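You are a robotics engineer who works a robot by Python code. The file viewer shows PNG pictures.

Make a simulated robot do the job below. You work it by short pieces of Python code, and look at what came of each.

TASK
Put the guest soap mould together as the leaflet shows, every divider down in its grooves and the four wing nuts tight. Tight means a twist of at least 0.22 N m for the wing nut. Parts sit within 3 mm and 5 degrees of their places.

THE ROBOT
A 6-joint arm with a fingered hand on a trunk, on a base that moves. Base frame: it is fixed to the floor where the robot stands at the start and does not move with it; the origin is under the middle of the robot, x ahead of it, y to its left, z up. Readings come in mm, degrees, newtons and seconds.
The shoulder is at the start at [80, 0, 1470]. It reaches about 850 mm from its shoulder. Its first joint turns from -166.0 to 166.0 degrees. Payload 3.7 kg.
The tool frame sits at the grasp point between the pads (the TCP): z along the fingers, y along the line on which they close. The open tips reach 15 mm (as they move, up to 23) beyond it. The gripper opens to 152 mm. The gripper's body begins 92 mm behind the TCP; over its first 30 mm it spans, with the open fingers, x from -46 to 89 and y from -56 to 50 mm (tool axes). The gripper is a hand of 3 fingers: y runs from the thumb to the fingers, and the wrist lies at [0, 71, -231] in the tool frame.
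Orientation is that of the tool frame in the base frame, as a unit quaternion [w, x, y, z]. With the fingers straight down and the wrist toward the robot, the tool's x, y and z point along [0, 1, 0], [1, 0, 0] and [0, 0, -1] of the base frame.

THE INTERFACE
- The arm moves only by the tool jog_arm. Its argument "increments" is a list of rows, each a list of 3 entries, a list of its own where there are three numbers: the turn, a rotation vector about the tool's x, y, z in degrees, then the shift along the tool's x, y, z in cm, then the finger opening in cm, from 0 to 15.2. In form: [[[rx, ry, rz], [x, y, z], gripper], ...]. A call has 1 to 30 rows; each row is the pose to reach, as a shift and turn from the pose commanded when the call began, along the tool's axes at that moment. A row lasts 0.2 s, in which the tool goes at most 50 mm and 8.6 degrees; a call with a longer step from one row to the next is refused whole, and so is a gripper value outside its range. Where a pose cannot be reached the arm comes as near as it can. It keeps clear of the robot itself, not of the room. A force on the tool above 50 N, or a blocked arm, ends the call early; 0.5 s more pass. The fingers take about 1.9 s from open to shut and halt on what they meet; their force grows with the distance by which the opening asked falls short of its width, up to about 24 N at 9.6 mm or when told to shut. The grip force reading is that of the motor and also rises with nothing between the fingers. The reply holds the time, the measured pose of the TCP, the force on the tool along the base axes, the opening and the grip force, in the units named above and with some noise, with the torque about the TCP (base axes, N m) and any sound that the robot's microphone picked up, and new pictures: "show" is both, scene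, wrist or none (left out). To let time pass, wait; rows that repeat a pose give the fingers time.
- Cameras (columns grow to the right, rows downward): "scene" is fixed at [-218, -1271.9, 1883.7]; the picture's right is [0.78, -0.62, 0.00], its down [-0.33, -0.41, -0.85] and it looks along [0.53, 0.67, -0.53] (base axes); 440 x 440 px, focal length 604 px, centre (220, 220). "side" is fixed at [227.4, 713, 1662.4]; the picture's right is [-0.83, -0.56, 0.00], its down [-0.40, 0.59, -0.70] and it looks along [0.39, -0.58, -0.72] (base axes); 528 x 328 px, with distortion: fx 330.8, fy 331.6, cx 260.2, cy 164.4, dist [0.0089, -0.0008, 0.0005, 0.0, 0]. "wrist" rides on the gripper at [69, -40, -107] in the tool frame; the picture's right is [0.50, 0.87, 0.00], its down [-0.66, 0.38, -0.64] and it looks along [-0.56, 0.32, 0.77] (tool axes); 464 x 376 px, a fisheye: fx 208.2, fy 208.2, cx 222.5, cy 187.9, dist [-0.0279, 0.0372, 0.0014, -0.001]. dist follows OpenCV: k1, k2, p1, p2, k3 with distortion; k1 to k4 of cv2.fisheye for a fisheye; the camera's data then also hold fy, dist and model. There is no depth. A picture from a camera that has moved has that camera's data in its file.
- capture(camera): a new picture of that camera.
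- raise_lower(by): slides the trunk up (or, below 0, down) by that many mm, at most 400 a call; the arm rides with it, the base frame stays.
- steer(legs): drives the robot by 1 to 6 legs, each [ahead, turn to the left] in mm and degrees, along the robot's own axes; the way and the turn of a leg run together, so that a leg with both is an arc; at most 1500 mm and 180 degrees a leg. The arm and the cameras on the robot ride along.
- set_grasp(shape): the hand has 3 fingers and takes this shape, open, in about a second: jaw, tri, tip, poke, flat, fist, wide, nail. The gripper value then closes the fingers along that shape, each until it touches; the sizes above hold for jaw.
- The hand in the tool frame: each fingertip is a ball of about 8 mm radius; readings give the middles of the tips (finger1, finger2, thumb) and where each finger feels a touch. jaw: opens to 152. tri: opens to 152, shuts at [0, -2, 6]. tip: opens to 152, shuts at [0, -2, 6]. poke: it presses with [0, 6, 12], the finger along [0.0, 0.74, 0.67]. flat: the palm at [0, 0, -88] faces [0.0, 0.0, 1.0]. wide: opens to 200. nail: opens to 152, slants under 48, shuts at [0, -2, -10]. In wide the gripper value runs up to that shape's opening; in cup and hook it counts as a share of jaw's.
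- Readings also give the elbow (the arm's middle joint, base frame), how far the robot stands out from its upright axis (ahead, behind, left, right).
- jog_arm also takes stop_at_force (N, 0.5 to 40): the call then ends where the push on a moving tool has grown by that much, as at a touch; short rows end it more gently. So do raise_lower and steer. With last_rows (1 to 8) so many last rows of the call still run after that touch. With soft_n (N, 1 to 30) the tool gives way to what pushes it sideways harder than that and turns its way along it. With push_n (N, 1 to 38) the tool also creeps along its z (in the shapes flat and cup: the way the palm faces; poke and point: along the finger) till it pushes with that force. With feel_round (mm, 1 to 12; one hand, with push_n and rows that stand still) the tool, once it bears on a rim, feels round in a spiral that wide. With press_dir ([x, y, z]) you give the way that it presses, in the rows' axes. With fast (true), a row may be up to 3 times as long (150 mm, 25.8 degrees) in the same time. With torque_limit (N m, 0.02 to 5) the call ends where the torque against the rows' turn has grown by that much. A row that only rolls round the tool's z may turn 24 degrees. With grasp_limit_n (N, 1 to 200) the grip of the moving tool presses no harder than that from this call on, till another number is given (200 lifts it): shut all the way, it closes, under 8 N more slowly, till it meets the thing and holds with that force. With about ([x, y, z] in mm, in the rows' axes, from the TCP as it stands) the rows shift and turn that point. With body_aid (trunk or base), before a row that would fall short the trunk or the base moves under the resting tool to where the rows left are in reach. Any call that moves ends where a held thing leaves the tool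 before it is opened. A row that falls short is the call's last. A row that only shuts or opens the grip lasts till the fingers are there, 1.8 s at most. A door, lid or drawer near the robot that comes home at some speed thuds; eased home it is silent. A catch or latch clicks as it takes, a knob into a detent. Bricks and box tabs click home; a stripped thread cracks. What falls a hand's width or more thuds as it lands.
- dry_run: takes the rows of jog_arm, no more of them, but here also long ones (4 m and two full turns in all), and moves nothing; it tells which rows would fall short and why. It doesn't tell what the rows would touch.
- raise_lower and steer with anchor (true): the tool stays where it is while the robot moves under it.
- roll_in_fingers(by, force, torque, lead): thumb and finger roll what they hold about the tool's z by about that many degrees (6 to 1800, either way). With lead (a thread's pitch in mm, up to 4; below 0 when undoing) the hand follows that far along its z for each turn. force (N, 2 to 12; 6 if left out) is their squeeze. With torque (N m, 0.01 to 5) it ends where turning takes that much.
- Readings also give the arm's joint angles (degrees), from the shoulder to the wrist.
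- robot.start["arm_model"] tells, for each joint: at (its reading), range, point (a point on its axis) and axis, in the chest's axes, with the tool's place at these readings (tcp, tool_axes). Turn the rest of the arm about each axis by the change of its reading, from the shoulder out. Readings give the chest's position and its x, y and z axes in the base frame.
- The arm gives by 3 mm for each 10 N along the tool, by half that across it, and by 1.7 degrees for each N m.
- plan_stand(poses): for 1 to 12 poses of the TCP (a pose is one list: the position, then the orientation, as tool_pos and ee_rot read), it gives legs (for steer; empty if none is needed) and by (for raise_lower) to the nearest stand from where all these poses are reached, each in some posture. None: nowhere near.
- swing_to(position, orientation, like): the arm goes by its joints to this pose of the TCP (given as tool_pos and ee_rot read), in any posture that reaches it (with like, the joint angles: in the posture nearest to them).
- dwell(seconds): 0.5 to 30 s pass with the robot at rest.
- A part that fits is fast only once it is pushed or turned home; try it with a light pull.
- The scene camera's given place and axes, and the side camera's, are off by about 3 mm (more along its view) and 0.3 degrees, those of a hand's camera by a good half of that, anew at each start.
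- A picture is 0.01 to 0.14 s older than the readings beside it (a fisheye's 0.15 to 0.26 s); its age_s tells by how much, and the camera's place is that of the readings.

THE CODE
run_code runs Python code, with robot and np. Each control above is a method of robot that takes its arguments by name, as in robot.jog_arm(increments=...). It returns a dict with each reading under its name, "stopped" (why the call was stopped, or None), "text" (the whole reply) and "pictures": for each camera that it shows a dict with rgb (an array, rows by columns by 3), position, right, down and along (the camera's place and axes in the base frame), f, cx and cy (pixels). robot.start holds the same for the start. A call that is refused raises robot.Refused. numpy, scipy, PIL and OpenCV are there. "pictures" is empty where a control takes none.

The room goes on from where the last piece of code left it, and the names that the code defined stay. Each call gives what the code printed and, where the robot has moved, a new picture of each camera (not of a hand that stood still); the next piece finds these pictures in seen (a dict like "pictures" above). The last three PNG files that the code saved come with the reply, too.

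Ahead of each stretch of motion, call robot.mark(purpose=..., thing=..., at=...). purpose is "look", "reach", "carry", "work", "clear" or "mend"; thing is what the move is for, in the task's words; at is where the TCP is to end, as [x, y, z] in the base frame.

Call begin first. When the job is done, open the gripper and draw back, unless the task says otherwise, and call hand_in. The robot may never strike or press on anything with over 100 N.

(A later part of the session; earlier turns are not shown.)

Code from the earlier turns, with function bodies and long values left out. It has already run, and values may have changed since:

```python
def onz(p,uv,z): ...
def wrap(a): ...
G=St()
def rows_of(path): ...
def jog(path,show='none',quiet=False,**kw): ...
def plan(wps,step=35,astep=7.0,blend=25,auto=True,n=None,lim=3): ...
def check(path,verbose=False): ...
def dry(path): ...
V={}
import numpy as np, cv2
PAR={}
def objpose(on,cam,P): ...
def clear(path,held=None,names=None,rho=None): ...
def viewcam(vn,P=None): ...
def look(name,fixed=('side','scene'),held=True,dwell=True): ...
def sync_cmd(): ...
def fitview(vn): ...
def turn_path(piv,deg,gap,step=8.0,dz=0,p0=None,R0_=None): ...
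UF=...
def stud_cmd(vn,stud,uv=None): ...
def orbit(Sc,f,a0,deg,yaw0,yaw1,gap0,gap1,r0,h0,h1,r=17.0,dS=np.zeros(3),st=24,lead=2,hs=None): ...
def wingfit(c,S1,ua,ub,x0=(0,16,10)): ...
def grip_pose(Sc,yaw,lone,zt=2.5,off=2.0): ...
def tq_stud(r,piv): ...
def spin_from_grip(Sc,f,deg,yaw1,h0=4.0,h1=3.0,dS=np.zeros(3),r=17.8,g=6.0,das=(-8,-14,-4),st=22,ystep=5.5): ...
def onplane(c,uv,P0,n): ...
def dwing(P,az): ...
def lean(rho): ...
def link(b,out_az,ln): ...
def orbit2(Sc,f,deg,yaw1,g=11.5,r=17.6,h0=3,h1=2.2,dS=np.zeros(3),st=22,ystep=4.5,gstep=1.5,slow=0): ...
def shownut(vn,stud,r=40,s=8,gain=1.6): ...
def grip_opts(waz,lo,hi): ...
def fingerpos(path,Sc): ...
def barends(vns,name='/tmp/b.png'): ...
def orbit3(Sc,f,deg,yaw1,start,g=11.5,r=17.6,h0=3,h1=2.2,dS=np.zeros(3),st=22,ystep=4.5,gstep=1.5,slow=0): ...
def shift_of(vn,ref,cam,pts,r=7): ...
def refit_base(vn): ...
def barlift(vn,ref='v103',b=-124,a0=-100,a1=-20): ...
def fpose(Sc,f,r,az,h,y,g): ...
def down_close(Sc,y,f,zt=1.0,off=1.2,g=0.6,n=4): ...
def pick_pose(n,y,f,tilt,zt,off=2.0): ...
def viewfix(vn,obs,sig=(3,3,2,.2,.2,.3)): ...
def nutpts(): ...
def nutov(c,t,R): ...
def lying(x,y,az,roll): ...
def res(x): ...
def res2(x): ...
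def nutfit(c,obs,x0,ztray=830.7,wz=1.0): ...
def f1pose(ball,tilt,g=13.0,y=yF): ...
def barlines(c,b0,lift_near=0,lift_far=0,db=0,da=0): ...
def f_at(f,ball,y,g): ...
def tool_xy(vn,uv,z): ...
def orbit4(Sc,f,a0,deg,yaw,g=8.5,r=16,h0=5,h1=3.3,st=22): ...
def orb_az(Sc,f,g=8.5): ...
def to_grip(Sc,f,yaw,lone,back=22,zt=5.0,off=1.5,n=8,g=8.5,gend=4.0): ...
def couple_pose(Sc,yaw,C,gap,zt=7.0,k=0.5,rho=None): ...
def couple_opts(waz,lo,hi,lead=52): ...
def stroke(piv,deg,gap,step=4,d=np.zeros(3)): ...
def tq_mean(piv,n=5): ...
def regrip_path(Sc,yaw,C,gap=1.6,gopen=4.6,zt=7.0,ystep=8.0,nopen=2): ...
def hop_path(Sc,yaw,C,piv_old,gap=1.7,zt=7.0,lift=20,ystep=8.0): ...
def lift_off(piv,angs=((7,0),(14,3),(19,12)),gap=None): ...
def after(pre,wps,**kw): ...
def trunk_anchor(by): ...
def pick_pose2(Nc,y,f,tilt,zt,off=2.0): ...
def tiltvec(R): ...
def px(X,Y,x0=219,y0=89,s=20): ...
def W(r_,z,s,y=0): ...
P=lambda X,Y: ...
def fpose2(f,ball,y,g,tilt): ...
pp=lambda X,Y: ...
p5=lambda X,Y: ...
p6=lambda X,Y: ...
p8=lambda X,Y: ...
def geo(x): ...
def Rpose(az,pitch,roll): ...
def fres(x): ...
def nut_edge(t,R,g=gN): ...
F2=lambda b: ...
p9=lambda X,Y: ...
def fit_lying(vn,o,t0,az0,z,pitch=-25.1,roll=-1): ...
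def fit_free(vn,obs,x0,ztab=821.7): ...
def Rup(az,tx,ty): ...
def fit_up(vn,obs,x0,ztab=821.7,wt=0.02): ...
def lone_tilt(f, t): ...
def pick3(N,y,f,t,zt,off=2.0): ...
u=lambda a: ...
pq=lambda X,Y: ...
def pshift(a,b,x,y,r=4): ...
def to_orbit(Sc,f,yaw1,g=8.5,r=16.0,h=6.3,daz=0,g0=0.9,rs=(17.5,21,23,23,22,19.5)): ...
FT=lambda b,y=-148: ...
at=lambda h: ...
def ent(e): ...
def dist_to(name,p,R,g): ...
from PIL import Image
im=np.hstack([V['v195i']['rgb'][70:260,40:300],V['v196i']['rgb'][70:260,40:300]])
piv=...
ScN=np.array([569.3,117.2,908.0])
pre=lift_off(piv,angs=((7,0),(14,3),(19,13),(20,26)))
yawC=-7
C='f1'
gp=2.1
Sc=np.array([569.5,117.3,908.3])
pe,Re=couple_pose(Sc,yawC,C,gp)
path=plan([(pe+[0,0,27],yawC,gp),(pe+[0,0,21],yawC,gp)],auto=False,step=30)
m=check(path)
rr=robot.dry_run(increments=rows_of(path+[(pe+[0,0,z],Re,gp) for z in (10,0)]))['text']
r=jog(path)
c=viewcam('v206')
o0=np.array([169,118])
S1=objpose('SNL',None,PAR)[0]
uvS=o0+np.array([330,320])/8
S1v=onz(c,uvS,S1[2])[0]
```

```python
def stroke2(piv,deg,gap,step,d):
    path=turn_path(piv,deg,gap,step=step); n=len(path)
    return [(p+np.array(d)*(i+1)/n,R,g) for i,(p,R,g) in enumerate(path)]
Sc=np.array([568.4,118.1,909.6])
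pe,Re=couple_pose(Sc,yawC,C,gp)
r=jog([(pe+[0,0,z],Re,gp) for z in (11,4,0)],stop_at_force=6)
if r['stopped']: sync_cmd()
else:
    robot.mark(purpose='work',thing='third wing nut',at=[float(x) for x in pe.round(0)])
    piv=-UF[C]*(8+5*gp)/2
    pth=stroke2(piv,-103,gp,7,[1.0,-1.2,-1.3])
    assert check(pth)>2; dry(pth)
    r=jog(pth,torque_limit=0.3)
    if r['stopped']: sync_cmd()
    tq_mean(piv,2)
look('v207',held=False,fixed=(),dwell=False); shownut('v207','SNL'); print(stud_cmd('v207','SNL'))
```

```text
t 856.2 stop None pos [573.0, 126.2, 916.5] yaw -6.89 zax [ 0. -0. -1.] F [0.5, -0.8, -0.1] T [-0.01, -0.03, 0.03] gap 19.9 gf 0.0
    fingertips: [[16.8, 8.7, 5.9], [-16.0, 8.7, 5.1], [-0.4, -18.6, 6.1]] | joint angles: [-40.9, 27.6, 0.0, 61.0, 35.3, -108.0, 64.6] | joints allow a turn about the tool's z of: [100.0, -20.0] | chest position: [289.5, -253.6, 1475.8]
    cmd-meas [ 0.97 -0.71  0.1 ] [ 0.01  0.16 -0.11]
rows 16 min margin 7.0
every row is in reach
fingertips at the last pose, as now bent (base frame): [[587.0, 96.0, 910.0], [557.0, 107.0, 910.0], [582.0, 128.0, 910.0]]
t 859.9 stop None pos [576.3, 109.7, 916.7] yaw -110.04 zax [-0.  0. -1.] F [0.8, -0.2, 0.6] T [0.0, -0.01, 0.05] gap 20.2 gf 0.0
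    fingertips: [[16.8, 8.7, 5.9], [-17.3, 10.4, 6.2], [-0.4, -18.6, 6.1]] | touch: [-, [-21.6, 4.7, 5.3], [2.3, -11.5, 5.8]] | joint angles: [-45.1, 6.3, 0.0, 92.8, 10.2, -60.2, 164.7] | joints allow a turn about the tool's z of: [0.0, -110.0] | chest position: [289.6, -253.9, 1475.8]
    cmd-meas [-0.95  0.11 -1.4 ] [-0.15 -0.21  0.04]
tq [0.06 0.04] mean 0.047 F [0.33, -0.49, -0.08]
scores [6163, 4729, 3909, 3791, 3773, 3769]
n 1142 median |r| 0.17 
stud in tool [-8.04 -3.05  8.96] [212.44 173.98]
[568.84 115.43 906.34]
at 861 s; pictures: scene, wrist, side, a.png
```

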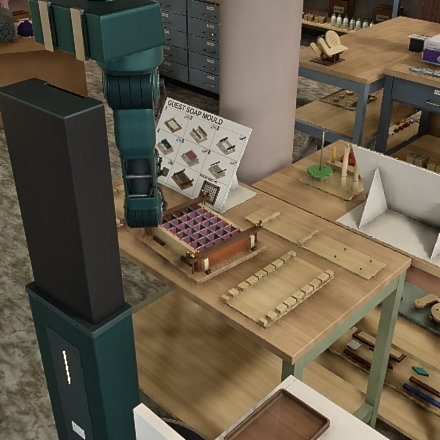

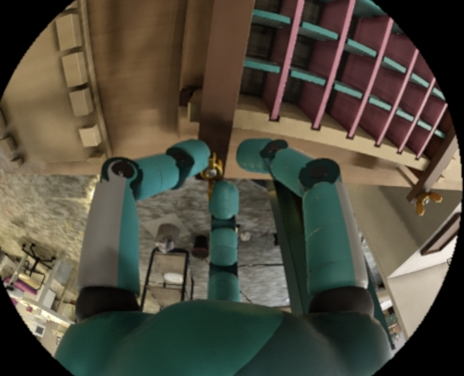

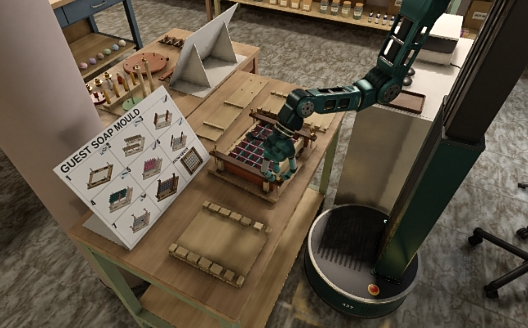

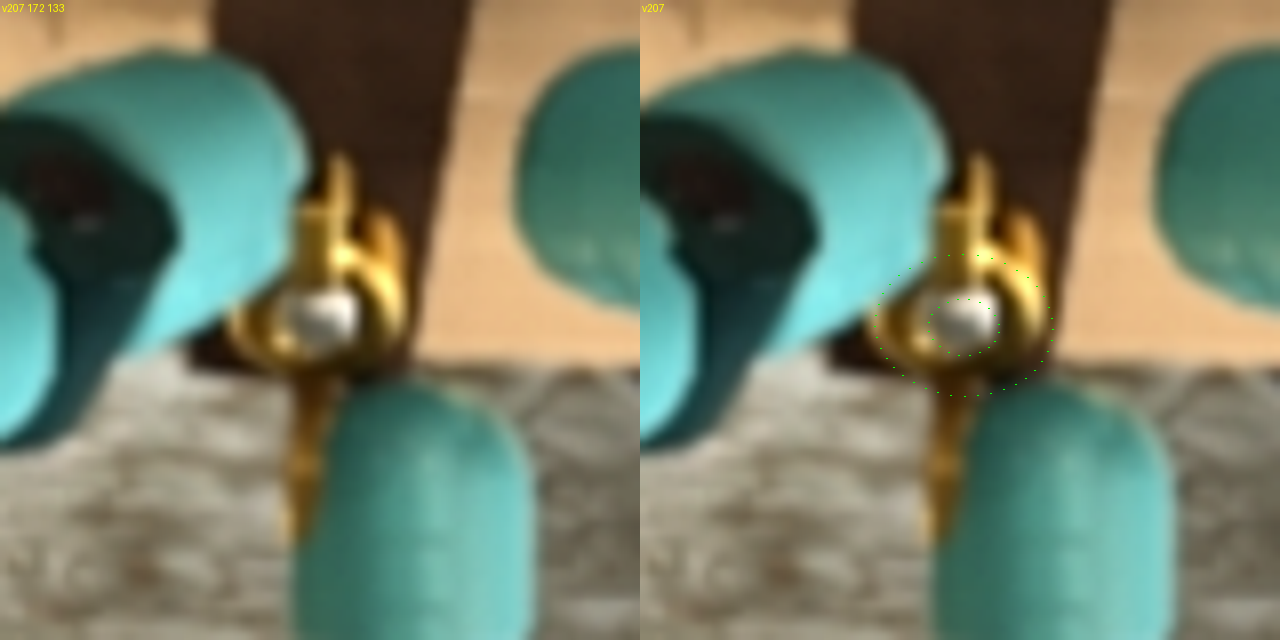

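```python
c=viewcam('v207'); o0=np.array([172,133])
S1=objpose('SNL',None,PAR)[0]; uvS=o0+np.array([320,320])/8
S1v=onz(c,uvS,S1[2])[0]
wf=wingfit(c,S1v,o0+np.array([318,200])/8,o0+np.array([300,500])/8); print(wf)
waz=wf[0][0]; opts=couple_opts(waz,-70,-6,lead=53); print(opts)
def ScAt(y): 
    s=np.clip((-7-y)/103,0,1); return np.array([568.7,117.9,909.6])*(1-s)+np.array([569.2,116.1,907.6])*s
def next_stroke(C2,yawC,yend=-110,tl=0.3,step=7,n=2):
    global piv,C
    Sc=ScAt(yawC)
    path=hop_path(Sc,yawC,C2,piv,gap=gp,lift=19)
    assert check(path)>2
    assert 'every row is in reach' in robot.dry_run(increments=rows_of(path))['text']
    robot.mark(purpose='reach',thing='third wing nut',at=[float(x) for x in path[-1][0].round(0)])
    r=jog(path[:-3])
    assert not r['stopped']
    r=jog(path[-3:],stop_at_force=6)
    if r['stopped']: sync_cmd(); return
    C=C2; piv=-UF[C]*(8+5*gp)/2
    robot.mark(purpose='work',thing='third wing nut',at=[float(x) for x in G.p.round(0)])
    pth=stroke2(piv,yend-yawC,gp,step,ScAt(yend)-Sc)
    assert check(pth)>2
    r=jog(pth,torque_limit=tl)
    if r['stopped']: sync_cmd()
    tq_mean(piv,n)
assert abs(wrap(2*(waz-6)))<16
next_stroke(opts[0][1],opts[0][0])
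look('v208',held=False,fixed=(),dwell=False); shownut('v208','SNL'); print(stud_cmd('v208','SNL'))
```

```text
(array([ 5.8, 15.8,  5.7]), array([1.  , 0.08, 1.16, 0.09]))
[(-31.2, 'th')]
rows 14 min margin 14.2
t 863.5 stop None pos [560.4, 122.1, 931.8] yaw -31.08 zax [ 0.  0. -1.] F [0.3, -0.8, -0.2] T [0.01, -0.03, 0.05] gap 20.2 gf 0.1
    fingertips: [[16.8, 8.7, 5.9], [-15.6, 8.9, 6.5], [-0.4, -18.6, 6.1]] | joint angles: [-40.5, 19.6, 0.0, 77.3, 40.4, -99.8, 89.0] | joints allow a turn about the tool's z of: [80.0, -30.0] | chest position: [289.8, -253.3, 1475.8]
    cmd-meas [ 0.51  0.17 -0.67] [ 0.    0.   -0.12]
t 864.6 stop None pos [561.3, 122.5, 916.4] yaw -31.08 zax [ 0.  0. -1.] F [0.0, -1.1, 0.4] T [-0.04, -0.04, 0.01] gap 20.2 gf 0.0
    fingertips: [[16.8, 8.7, 5.9], [-15.6, 8.9, 6.5], [-0.4, -18.6, 6.1]] | joint angles: [-40.4, 19.9, 0.0, 73.6, 40.0, -97.1, 86.8] | joints allow a turn about the tool's z of: [80.0, -40.0] | chest position: [289.5, -253.7, 1475.8]
    cmd-meas [-0.39 -0.23 -0.27] [ 0.    0.   -0.12]
rows 13 min margin 5.1
t 867.6 stop None pos [571.9, 125.9, 913.4] yaw -109.70 zax [-0.  0. -1.] F [0.7, 0.5, 1.2] T [0.0, 0.03, 0.07] gap 20.8 gf 0.2
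    fingertips: [[16.8, 8.7, 5.9], [-16.8, 10.3, 6.0], [0.3, -19.0, 7.1]] | touch: [[14.4, 16.1, 4.4], [-12.9, 3.2, 5.1], -] | joint angles: [-47.0, 8.2, 0.0, 90.0, 9.1, -59.0, 166.4] | joints allow a turn about the tool's z of: [0.0, -130.0] | chest position: [289.1, -253.9, 1475.8]
    cmd-meas [ 0.46 -1.11  1.2 ] [-0.04 -0.23 -0.3 ]
tq [0.08 0.07] mean 0.075 F [0.15, -0.11, 0.99]
scores [5639, 5638, 5634, 4282, 3575, 3477]
n 1062 median |r| 0.18 
stud in tool [ 1.3  10.13  7.49] [236.16 173.45]
[570.13 114.83 907.11]
at 869 s; pictures: scene, wrist, side, a.png
```

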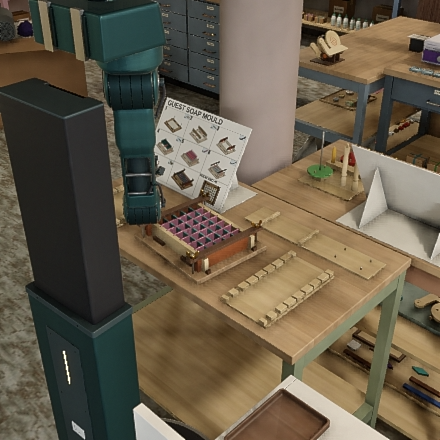

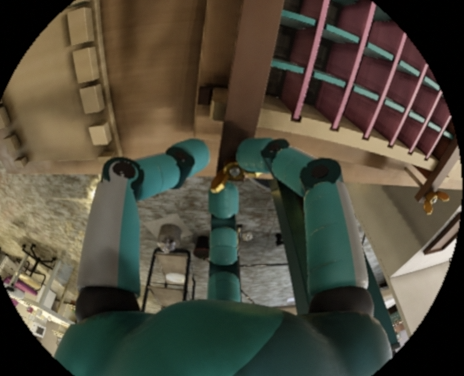

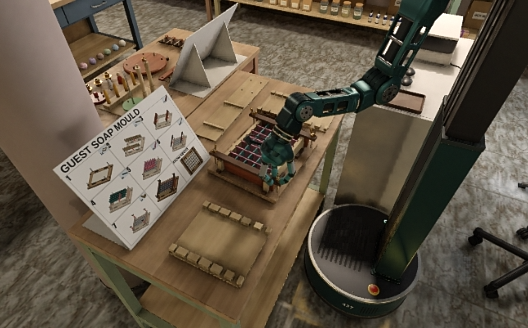

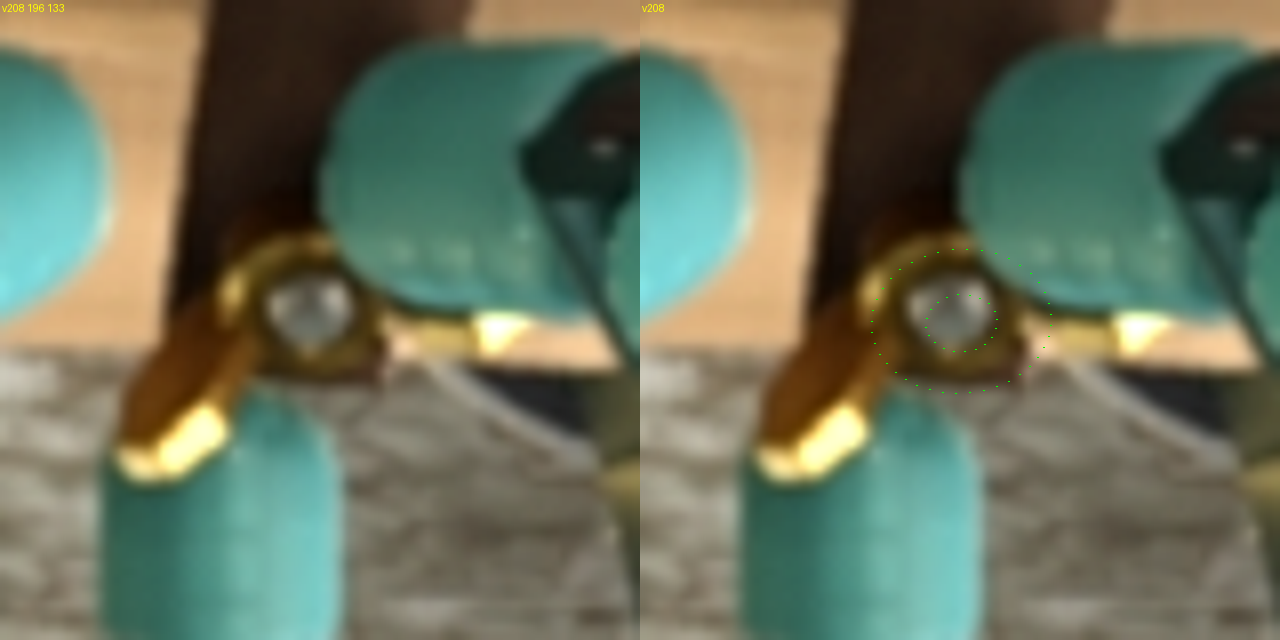

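```python
c=viewcam('v208'); o0=np.array([196,133])
S1=objpose('SNL',None,PAR)[0]; uvS=o0+np.array([312,322])/8
S1v=onz(c,uvS,S1[2])[0]
wf=wingfit(c,S1v,o0+np.array([505,330])/8,o0+np.array([165,455])/8); print(wf)
waz=wf[0][0]; opts=couple_opts(waz,-70,-6,lead=53); print(opts)
assert abs(wrap(2*(waz+53)))<16
next_stroke(opts[0][1],opts[0][0],n=3)
look('v209',held=False,fixed=(),dwell=False); shownut('v209','SNL'); print(stud_cmd('v209','SNL'))
```

```text
(array([306.7,  14.9,   9.7]), array([-1.68, -0.02, -1.75,  0.27]))
[(-30.3, 'f2')]
rows 14 min margin 12.4
t 871.2 stop None pos [568.8, 109.2, 932.4] yaw -30.16 zax [-0.  0. -1.] F [0.3, 0.3, 0.4] T [0.0, 0.02, 0.01] gap 19.6 gf 0.1
    fingertips: [[17.1, 9.1, 6.0], [-16.5, 8.3, 5.9], [0.3, -19.0, 7.1]] | joint angles: [-38.3, 18.6, 0.0, 78.9, 40.6, -102.1, 87.1] | joints allow a turn about the tool's z of: [80.0, -20.0] | chest position: [289.7, -253.4, 1475.8]
    cmd-meas [-0.04 -0.96 -1.25] [-0.2  -0.11 -0.14]
t 872.2 stop None pos [568.7, 107.3, 917.7] yaw -30.41 zax [-0.  0. -1.] F [0.2, 0.6, 1.2] T [0.0, 0.01, -0.02] gap 19.6 gf 0.1
    fingertips: [[17.1, 9.1, 6.0], [-16.5, 8.3, 5.9], [0.3, -19.0, 7.1]] | joint angles: [-38.3, 18.7, 0.0, 75.4, 40.1, -99.5, 85.1] | joints allow a turn about the tool's z of: [80.0, -30.0] | chest position: [289.4, -253.8, 1475.8]
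    cmd-meas [ 0.06  0.94 -1.55] [-0.04 -0.16  0.11]
rows 13 min margin 4.0
t 875.2 stop None pos [559.5, 114.7, 915.8] yaw -110.04 zax [ 0.    0.01 -1.  ] F [-3.1, 1.1, 0.9] T [0.03, 0.01, 0.13] gap 18.3 gf 0.0
    fingertips: [[17.2, 9.7, 6.5], [-16.5, 8.3, 5.9], [-0.4, -18.6, 7.5]] | touch: [[10.3, 10.0, 7.4], -, [5.7, -19.6, 4.4]] | joint angles: [-48.2, 5.4, 0.0, 93.8, 7.8, -59.4, 168.0] | joints allow a turn about the tool's z of: [0.0, -120.0] | chest position: [287.7, -253.5, 1476.0]
    cmd-meas [ 0.59 -0.21 -1.2 ] [-0.43  0.19  0.04]
tq [0.12 0.14 0.13] mean 0.128 F [-3.05, 0.86, 0.75]
scores [5304, 5304, 3425, 3420, 3202, 2073]
n 965 median |r| 0.16 
stud in tool [ 9.58 -2.88  8.59] [225.68 155.19]
[570.08 113.92 906.01]
at 877 s; pictures: scene, wrist, side, a.png
```

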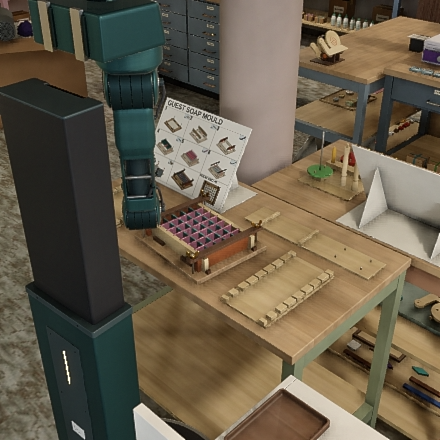

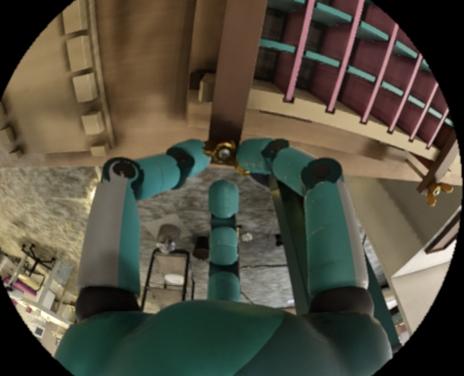

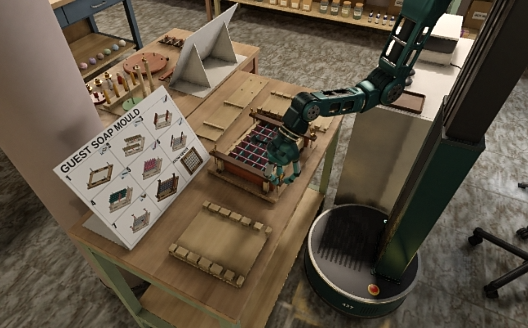

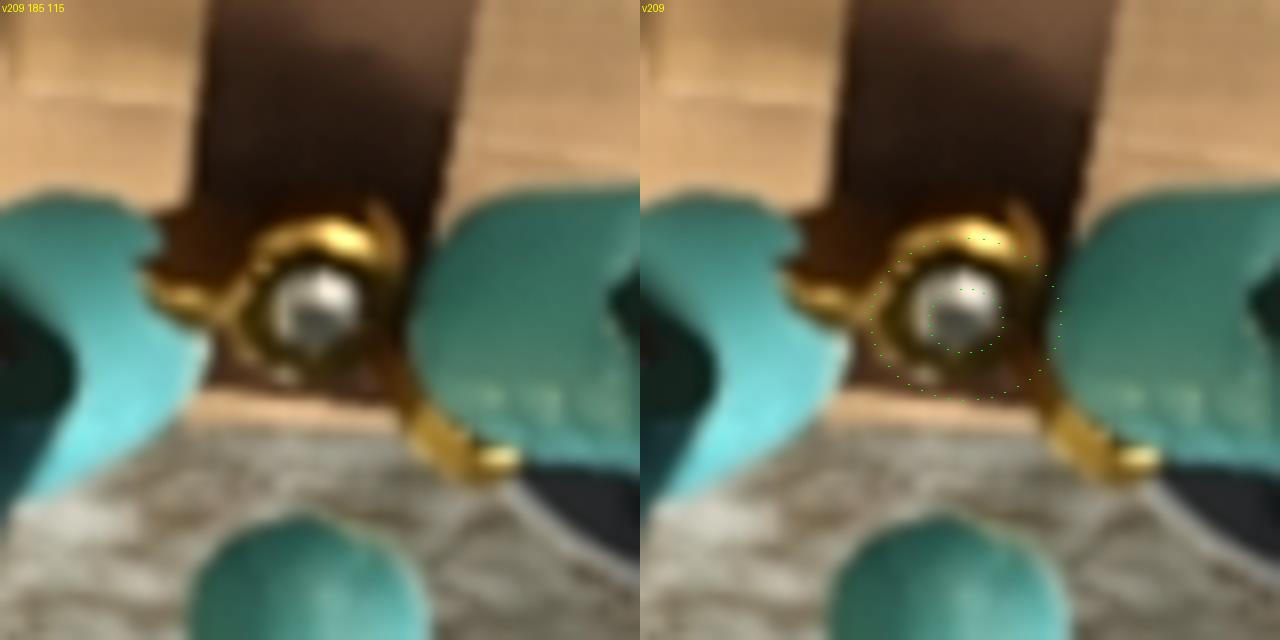

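```python
c=viewcam('v209'); o0=np.array([185,115])
S1=objpose('SNL',None,PAR)[0]; uvS=o0+np.array([316,322])/8
S1v=onz(c,uvS,S1[2])[0]
wf=wingfit(c,S1v,o0+np.array([165,295])/8,o0+np.array([490,460])/8); print(wf)
waz=wf[0][0]; opts=couple_opts(waz,-70,-6,lead=53); print(opts)
def ScAt(y): 
    s=np.clip((-7-y)/103,0,1); return np.array([568.7,117.9,909.6])*(1-s)+np.array([569.2,115.6,907.2])*s
assert abs(wrap(2*(waz+109)))<16
next_stroke(opts[0][1],opts[0][0],yend=-109,step=6,n=4)
look('v210',held=False,fixed=(),dwell=False); shownut('v210','SNL'); print(stud_cmd('v210','SNL'))
```

```text
(array([69.5, 14.4,  8.4]), array([-2.07,  0.13, -2.21, -0.16]))
[(-27.5, 'f1')]
rows 15 min margin 11.4
t 879.3 stop None pos [577.3, 124.1, 931.8] yaw -27.58 zax [-0.  0. -1.] F [0.3, -0.3, 0.2] T [0.04, 0.01, -0.01] gap 19.9 gf 0.0
    fingertips: [[16.2, 9.0, 6.5], [-16.5, 8.3, 5.9], [0.9, -18.9, 7.0]] | joint angles: [-38.8, 22.2, 0.0, 73.1, 40.1, -101.8, 84.0] | joints allow a turn about the tool's z of: [80.0, -30.0] | chest position: [289.4, -254.0, 1474.4]
    cmd-meas [-0.7  -1.69 -0.68] [-0.1  -0.06  0.08]
t 880.3 stop None pos [576.7, 122.1, 917.1] yaw -27.74 zax [-0.  0. -1.] F [-0.1, 0.5, 0.5] T [0.0, 0.01, 0.0] gap 19.9 gf 0.2
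    fingertips: [[16.2, 9.0, 6.5], [-16.5, 8.3, 5.9], [0.9, -18.9, 7.0]] | joint angles: [-38.9, 22.4, 0.0, 69.6, 39.7, -99.2, 82.0] | joints allow a turn about the tool's z of: [80.0, -40.0] | chest position: [289.2, -254.3, 1474.4]
    cmd-meas [-0.1   0.31 -0.98] [-0.1  -0.06  0.24]
rows 15 min margin 8.4
t 885.0 stop None pos [576.1, 109.3, 915.9] yaw -108.53 zax [ 0.  0. -1.] F [1.0, 0.3, 4.0] T [0.0, 0.08, 0.27] gap 21.8 gf 0.0
    fingertips: [[16.2, 9.0, 6.5], [-16.5, 8.3, 5.9], [-0.3, -19.6, 5.7]] | touch: [-, [-22.6, 5.4, 2.7], [3.5, -14.3, 5.6]] | joint angles: [-45.0, 6.3, 0.0, 92.7, 11.1, -60.3, 162.9] | joints allow a turn about the tool's z of: [0.0, -110.0] | chest position: [289.4, -254.2, 1476.2]
    cmd-meas [-0.84 -0.66 -1.68] [-0.11  0.02 -0.47]
tq [0.27 0.28 0.3  0.24] mean 0.271 F [0.82, 0.9, 3.03]
scores [6233, 4629, 4358, 4031, 3801, 2847]
n 1174 median |r| 0.19 
stud in tool [-7.72 -3.32  8.34] [212.26 174.04]
[569.04 114.29 905.88]
at 887 s; pictures: scene, wrist, side, a.png
```

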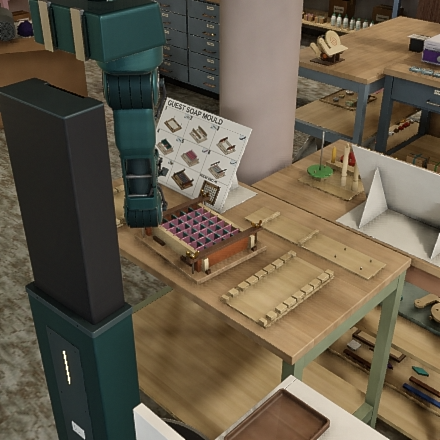

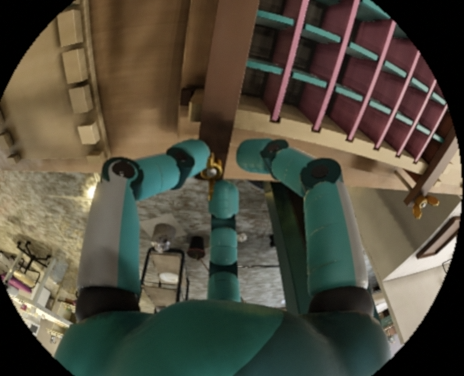

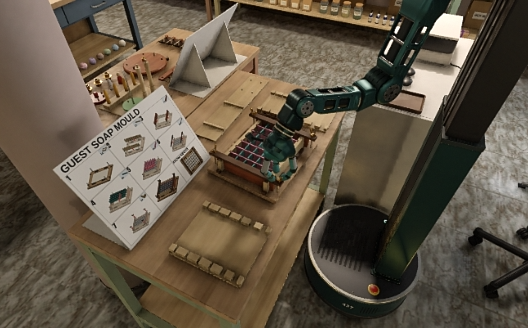

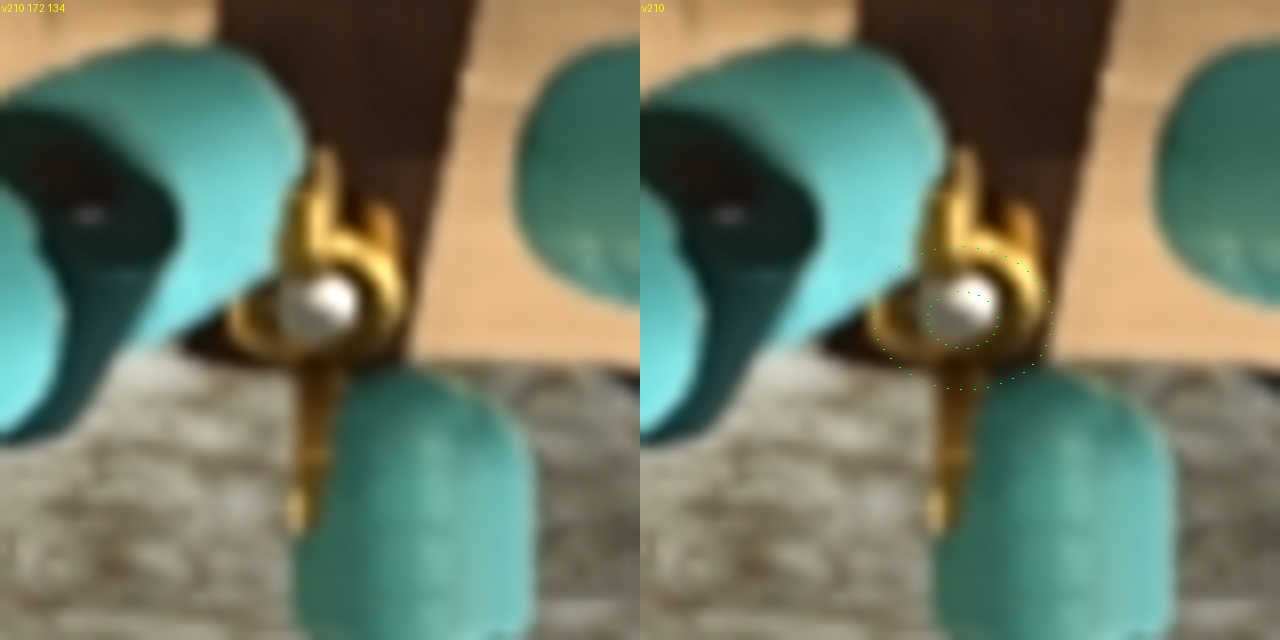

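```python
for dg in (4,5,6,7):
    pth=stroke2(piv,-dg,gp,3,[0,0,0]); print(dg,end=' '); check(pth); print(robot.dry_run(increments=rows_of(pth))['text'].split('\n')[0])
print([ (j['range']) for j in robot.start['arm_model']['joints']] if isinstance(robot.start['arm_model'],dict) and 'joints' in robot.start['arm_model'] else robot.start['arm_model'])
```

```text
4 rows 3 min margin 3.0
every row is in reach
5 rows 3 min margin 1.6
every row is in reach
6 rows 3 min margin 0.2
every row is in reach
7 rows 4 min margin -1.3
every row is in reach
{'at': [-0.02, 7.44, 0.0, 66.33, -0.02, -113.75, -0.03], 'range': [[-164.0, 164.0], [-66.0, 124.0], [0.0, 0.0], [2.0, 147.0], [-164.0, 164.0], [-115.0, 55.0], [-172.0, 172.0]], 'point': [[80.0, 0.0, 98.3], [80.0, 0.0, 0.1], [93.2, 0.0, -101.5], [158.9, 0.0, -333.8], [229.5, 0.1, -390.9], [400.4, 0.1, -440.6], [355.4, 0.1, -494.3]], 'axis': [[0.0, 0.0, -1.0], [0.0003, -1.0, 0.0], [0.0, 0.0, 0.0], [0.0003, -1.0, 0.0], [0.9601, 0.0003, -0.2795], [0.0004, -1.0, 0.0003], [-0.6426, -0.0005, -0.7662]], 'slides': [False, False, False, False, False, False, False], 'tcp': [329.8, 0.0, -671.2], 'tool_axes': [[-0.0008, 1.0, 0.0], [1.0, 0.0008, 0.0003], [0.0003, 0.0, -1.0]]}
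at 887 s; pictures: scene, wrist, side
```

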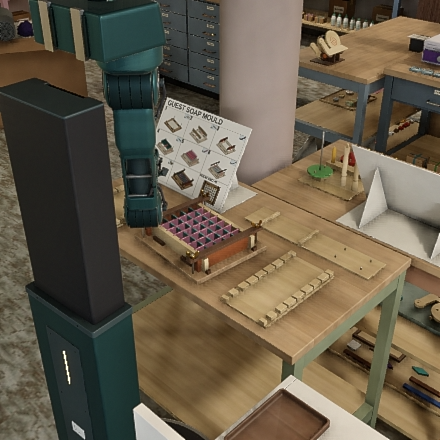

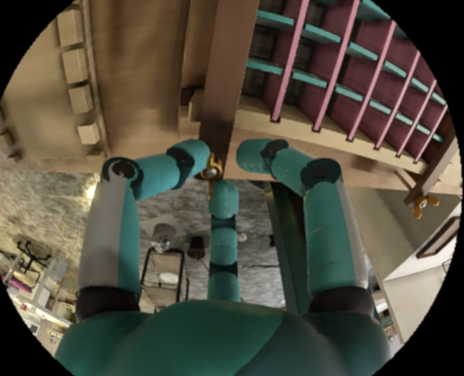

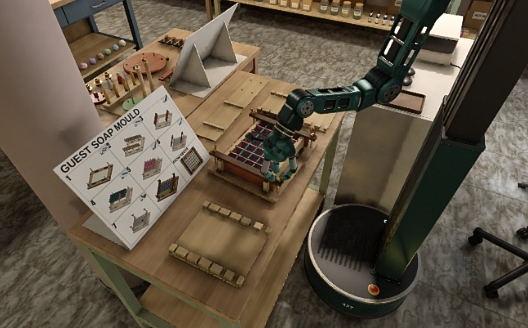

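```python
robot.mark(purpose='work',thing='third wing nut',at=[float(x) for x in G.p.round(0)])
pth=stroke2(piv,-4.7,gp,3,[0,0,0.4]); assert check(pth)>1.8
r=jog(pth)
tq_mean(piv,5)
look('v211',held=False,fixed=(),dwell=False); shownut('v211','SNL')
```

```text
rows 3 min margin 2.0
t 887.9 stop None pos [575.6, 108.4, 916.1] yaw -113.07 zax [ 0.  0. -1.] F [0.6, 0.0, 3.5] T [0.0, 0.09, 0.25] gap 21.5 gf 0.1
    fingertips: [[16.2, 9.0, 6.5], [-16.5, 8.3, 5.9], [-0.3, -19.6, 5.7]] | touch: [-, [-22.3, 6.1, 3.8], [3.3, -13.9, 5.3]] | joint angles: [-46.1, 5.9, 0.0, 93.2, 6.9, -59.4, 169.3] | joints allow a turn about the tool's z of: [0.0, -120.0] | chest position: [289.3, -254.2, 1476.1]
    cmd-meas [-0.93 -0.23 -1.48] [-0.2   0.16 -0.63]
tq [0.24 0.3  0.26 0.25 0.28] mean 0.266 F [1.05, 0.46, 2.95]
scores [5891, 5891, 4015, 3574, 3561, 3225]
n 1131 median |r| 0.18 
stud in tool [-7.7  -3.17  8.57] [212.49 173.91]
at 890 s; pictures: scene, wrist, side, a.png
```

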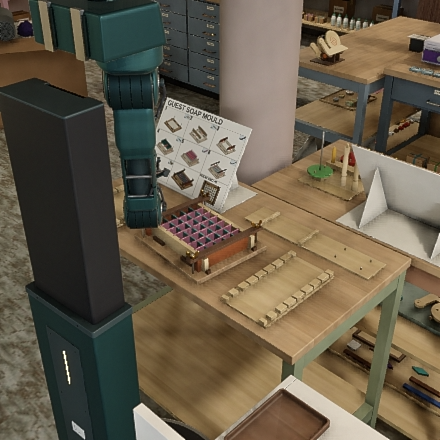

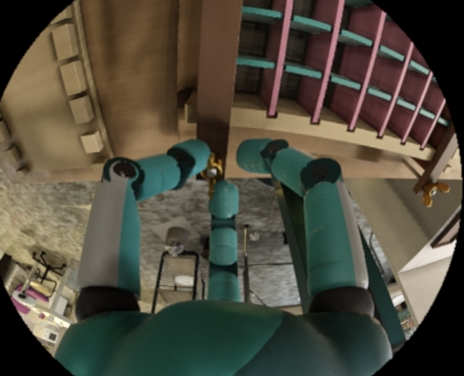

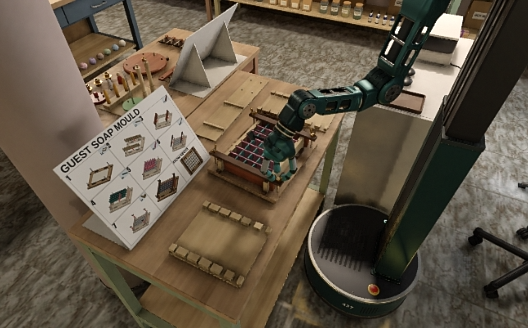

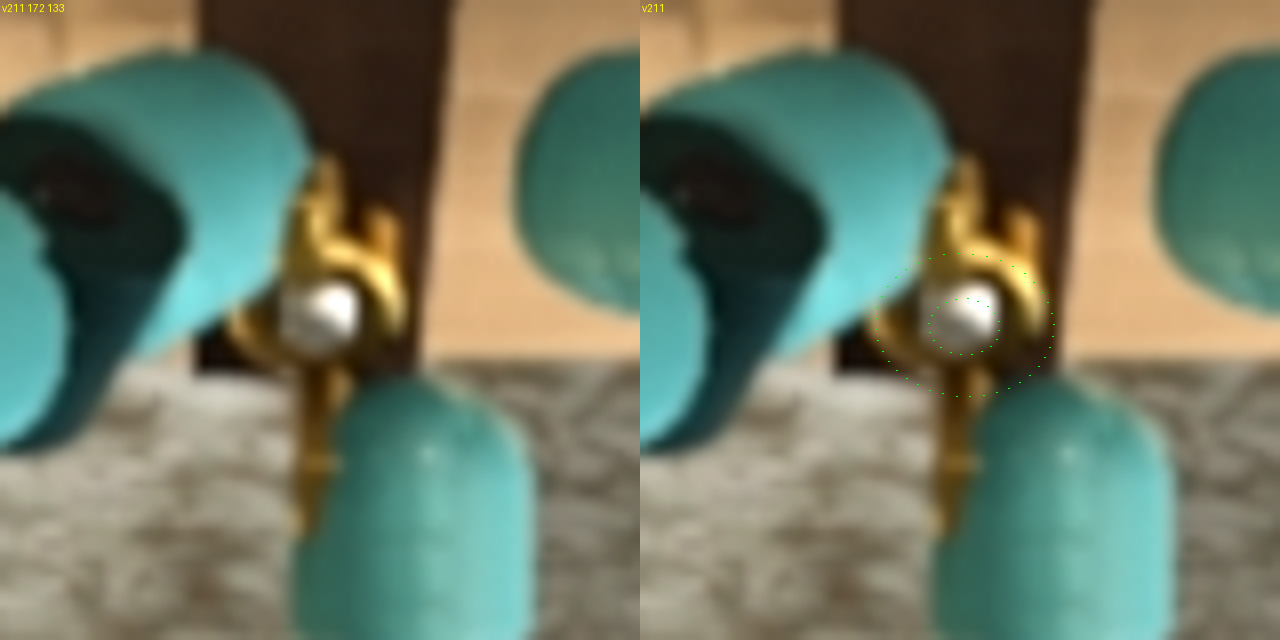

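```python
c=viewcam('v211'); o0=np.array([172,133])
S1=objpose('SNL',None,PAR)[0]; uvS=o0+np.array([320,320])/8
S1v=onz(c,uvS,S1[2])[0]
wf=wingfit(c,S1v,o0+np.array([308,200])/8,o0+np.array([305,505])/8); print(wf)
waz=wf[0][0]; opts=couple_opts(waz,-70,-6,lead=52); print(opts)
assert abs(wrap(2*(waz-6)))<16
next_stroke(opts[0][1],opts[0][0],yend=opts[0][0]-44,tl=0.32,step=4,n=5)
look('v212',held=False,fixed=(),dwell=False); shownut('v212','SNL'); print(stud_cmd('v212','SNL'))
```

```text
(array([ 4.8, 15.8,  6.1]), array([1.2 , 0.09, 1.38, 0.11]))
[(-33.2, 'th')]
rows 15 min margin 8.9
t 893.2 stop None pos [562.1, 122.9, 932.8] yaw -33.03 zax [ 0. -0. -1.] F [0.5, -0.2, 0.2] T [0.04, -0.02, 0.0] gap 20.8 gf 0.1
    fingertips: [[16.2, 9.0, 6.5], [-17.6, 10.0, 5.8], [-0.3, -19.6, 5.7]] | joint angles: [-40.4, 19.3, 0.0, 77.9, 40.3, -98.7, 90.6] | joints allow a turn about the tool's z of: [80.0, -30.0] | chest position: [289.6, -253.8, 1476.1]
    cmd-meas [-1.01 -0.52 -1.81] [ 0.05  0.16 -0.17]
t 894.2 stop None pos [562.0, 122.5, 914.7] yaw -33.13 zax [ 0. -0. -1.] F [1.3, -1.0, 0.7] T [-0.01, 0.02, -0.04] gap 20.8 gf 0.2
    fingertips: [[16.2, 9.0, 6.5], [-17.6, 10.0, 5.8], [-0.3, -19.6, 5.7]] | joint angles: [-40.5, 19.3, 0.0, 74.3, 40.0, -95.9, 88.5] | joints allow a turn about the tool's z of: [80.0, -40.0] | chest position: [289.5, -253.8, 1476.1]
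    cmd-meas [-0.91 -0.12  1.29] [ 0.05  0.16 -0.07]
rows 12 min margin 20.4
t 898.3 stop None pos [568.1, 126.1, 914.8] yaw -76.67 zax [ 0.  0. -1.] F [-0.8, 0.4, 0.8] T [-0.02, -0.03, 0.3] gap 20.5 gf 0.1
    fingertips: [[17.2, 10.1, 7.1], [-17.6, 10.0, 5.8], [-0.3, -19.6, 5.7]] | touch: [[17.2, 13.4, 6.6], [-15.6, 5.2, 6.3], -] | joint angles: [-42.3, 11.2, 0.0, 86.1, 31.0, -71.5, 127.1] | joints allow a turn about the tool's z of: [30.0, -90.0] | chest position: [288.9, -254.3, 1476.1]
    cmd-meas [-1.11 -0.75  0.16] [-0.13  0.1  -0.53]
tq [0.32 0.29 0.36 0.32 0.34] mean 0.326 F [-1.07, -1.56, -0.29]
scores [6726, 6719, 4970, 4617, 4417, 4410]
n 1265 median |r| 0.22 
stud in tool [0.72 8.76 5.15] [234.13 175.31]
[569.64 116.97 909.82]
at 901 s; pictures: scene, wrist, side, a.png
```

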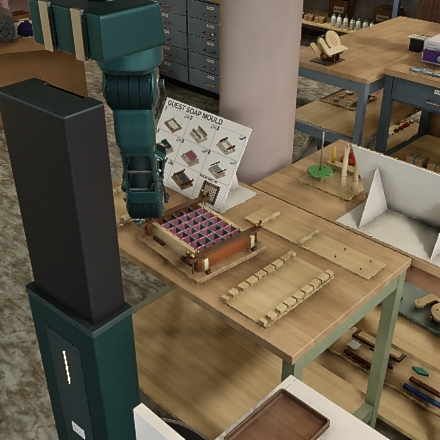

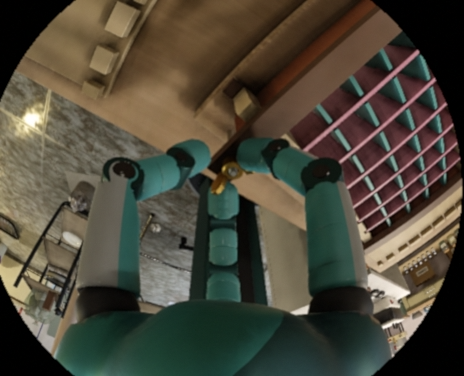

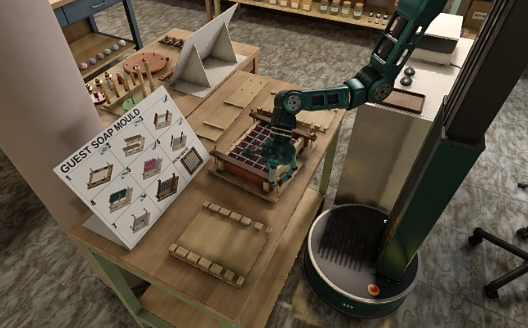

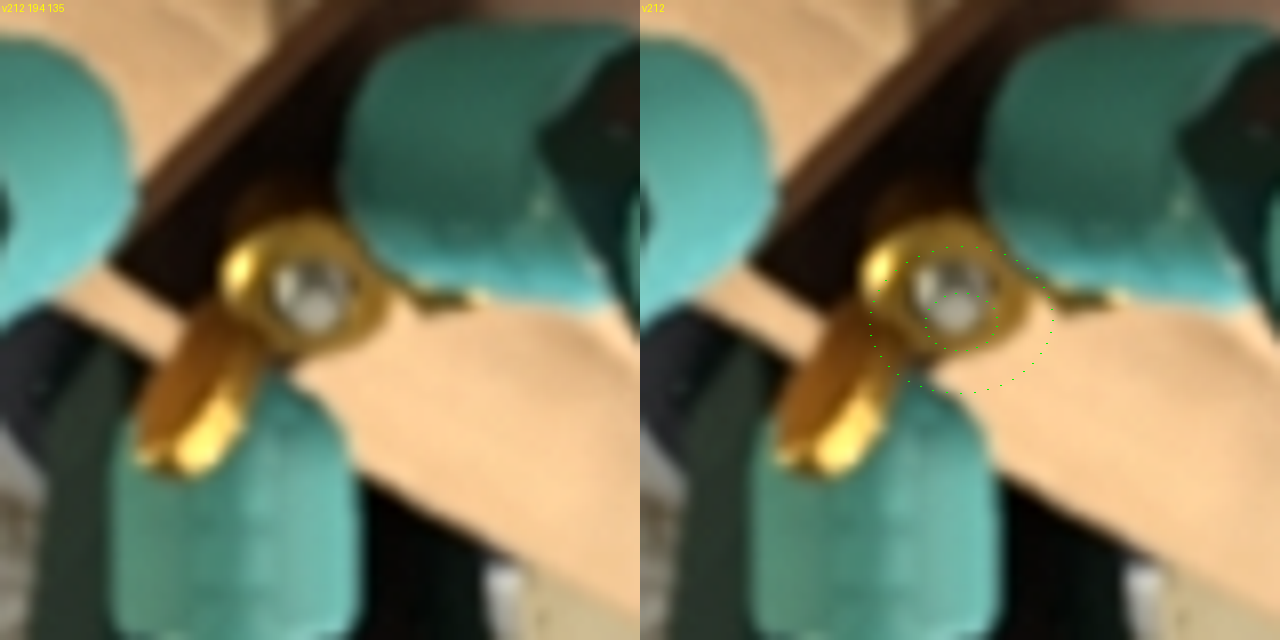

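```python
pre=lift_off(piv,angs=((7,0),(14,3),(19,13),(20,28)))
goal=np.array([600,70,1085.])
path=pre+after(pre,[(pre[-1][0]+[4,-5,45],-58,4.5),(goal,-62,10.0)],auto=False,step=35)
assert check(path)>2; clear(path)
rr=robot.dry_run(increments=rows_of(path))['text']; print(rr); assert 'every row is in reach' in rr
robot.mark(purpose='clear',thing='soap mould',at=[float(x) for x in goal])
r=jog(path)
look('v213',held=False,fixed=('side','scene'))
fitview('v213')
im=V['v213']['rgb']; Image.fromarray(im).resize((im.shape[1]*3,im.shape[0]*3),Image.LANCZOS).save('/tmp/a.png')
im=V['v213i']['rgb'][95:225,195:345]; Image.fromarray(im).resize((im.shape[1]*7,im.shape[0]*7),Image.LANCZOS).save('/tmp/b.png')
im=V['v213c']['rgb'][185:300,125:280]; Image.fromarray(im).resize((im.shape[1]*7,im.shape[0]*7),Image.LANCZOS).save('/tmp/c.png')
```

```text
rows 11 min margin 1.8
Traceback (most recent call last):
  File "code427", line 4, in <module>
    assert check(path)>2; clear(path)
           ^^^^^^^^^^^^^
AssertionError
at 901 s; pictures: none, as the robot has not moved
```

```python
goal=np.array([610,75,1065.])
path=pre+after(pre,[(pre[-1][0]+[4,-5,45],-60,4.5),(goal,-72,10.0)],auto=False,step=35)
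assert check(path)>2; clear(path)
rr=robot.dry_run(increments=rows_of(path))['text']; print(rr); assert 'every row is in reach' in rr
robot.mark(purpose='clear',thing='soap mould',at=[float(x) for x in goal])
r=jog(path)
look('v213',held=False,fixed=('side','scene'))
fitview('v213')
im=V['v213']['rgb']; Image.fromarray(im).resize((im.shape[1]*3,im.shape[0]*3),Image.LANCZOS).save('/tmp/a.png')
im=V['v213i']['rgb'][95:225,195:345]; Image.fromarray(im).resize((im.shape[1]*7,im.shape[0]*7),Image.LANCZOS).save('/tmp/b.png')
im=V['v213c']['rgb'][185:300,125:280]; Image.fromarray(im).resize((im.shape[1]*7,im.shape[0]*7),Image.LANCZOS).save('/tmp/c.png')
```

```text
rows 11 min margin 9.7
2:stud/h 2:stud/h 3:stud/h 10:stud/h 24:stud/h 42:stud/h 67:stud/h 86:stud/h 105:stud/h 123:stud/h 136:stud/h
every row is in reach
fingertips at the last pose, as now bent (base frame): [[629.0, 71.0, 1059.0], [597.0, 60.0, 1058.0], [604.0, 93.0, 1059.0]]
t 903.5 stop None pos [609.5, 75.3, 1065.0] yaw -71.94 zax [ 0.  0. -1.] F [0.0, -0.7, -0.2] T [-0.01, 0.0, 0.0] gap 94.3 gf 0.0
    fingertips: [[47.0, 27.1, 6.8], [-47.2, 27.7, 7.8], [-0.1, -54.2, 7.3]] | joint angles: [-31.5, 17.2, 0.0, 111.6, 37.1, -105.4, 132.6] | joints allow a turn about the tool's z of: [40.0, -20.0] | chest position: [289.3, -254.1, 1476.1]
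    cmd-meas [ 0.5 -0.3  0. ] [-0.02  0.11 -0.06]
scores [5376, 5376, 5376, 5367, 5366, 4131]
n 1136 median |r| 0.24
at 904 s; pictures: scene, wrist, side, a.png, b.png, c.png
```

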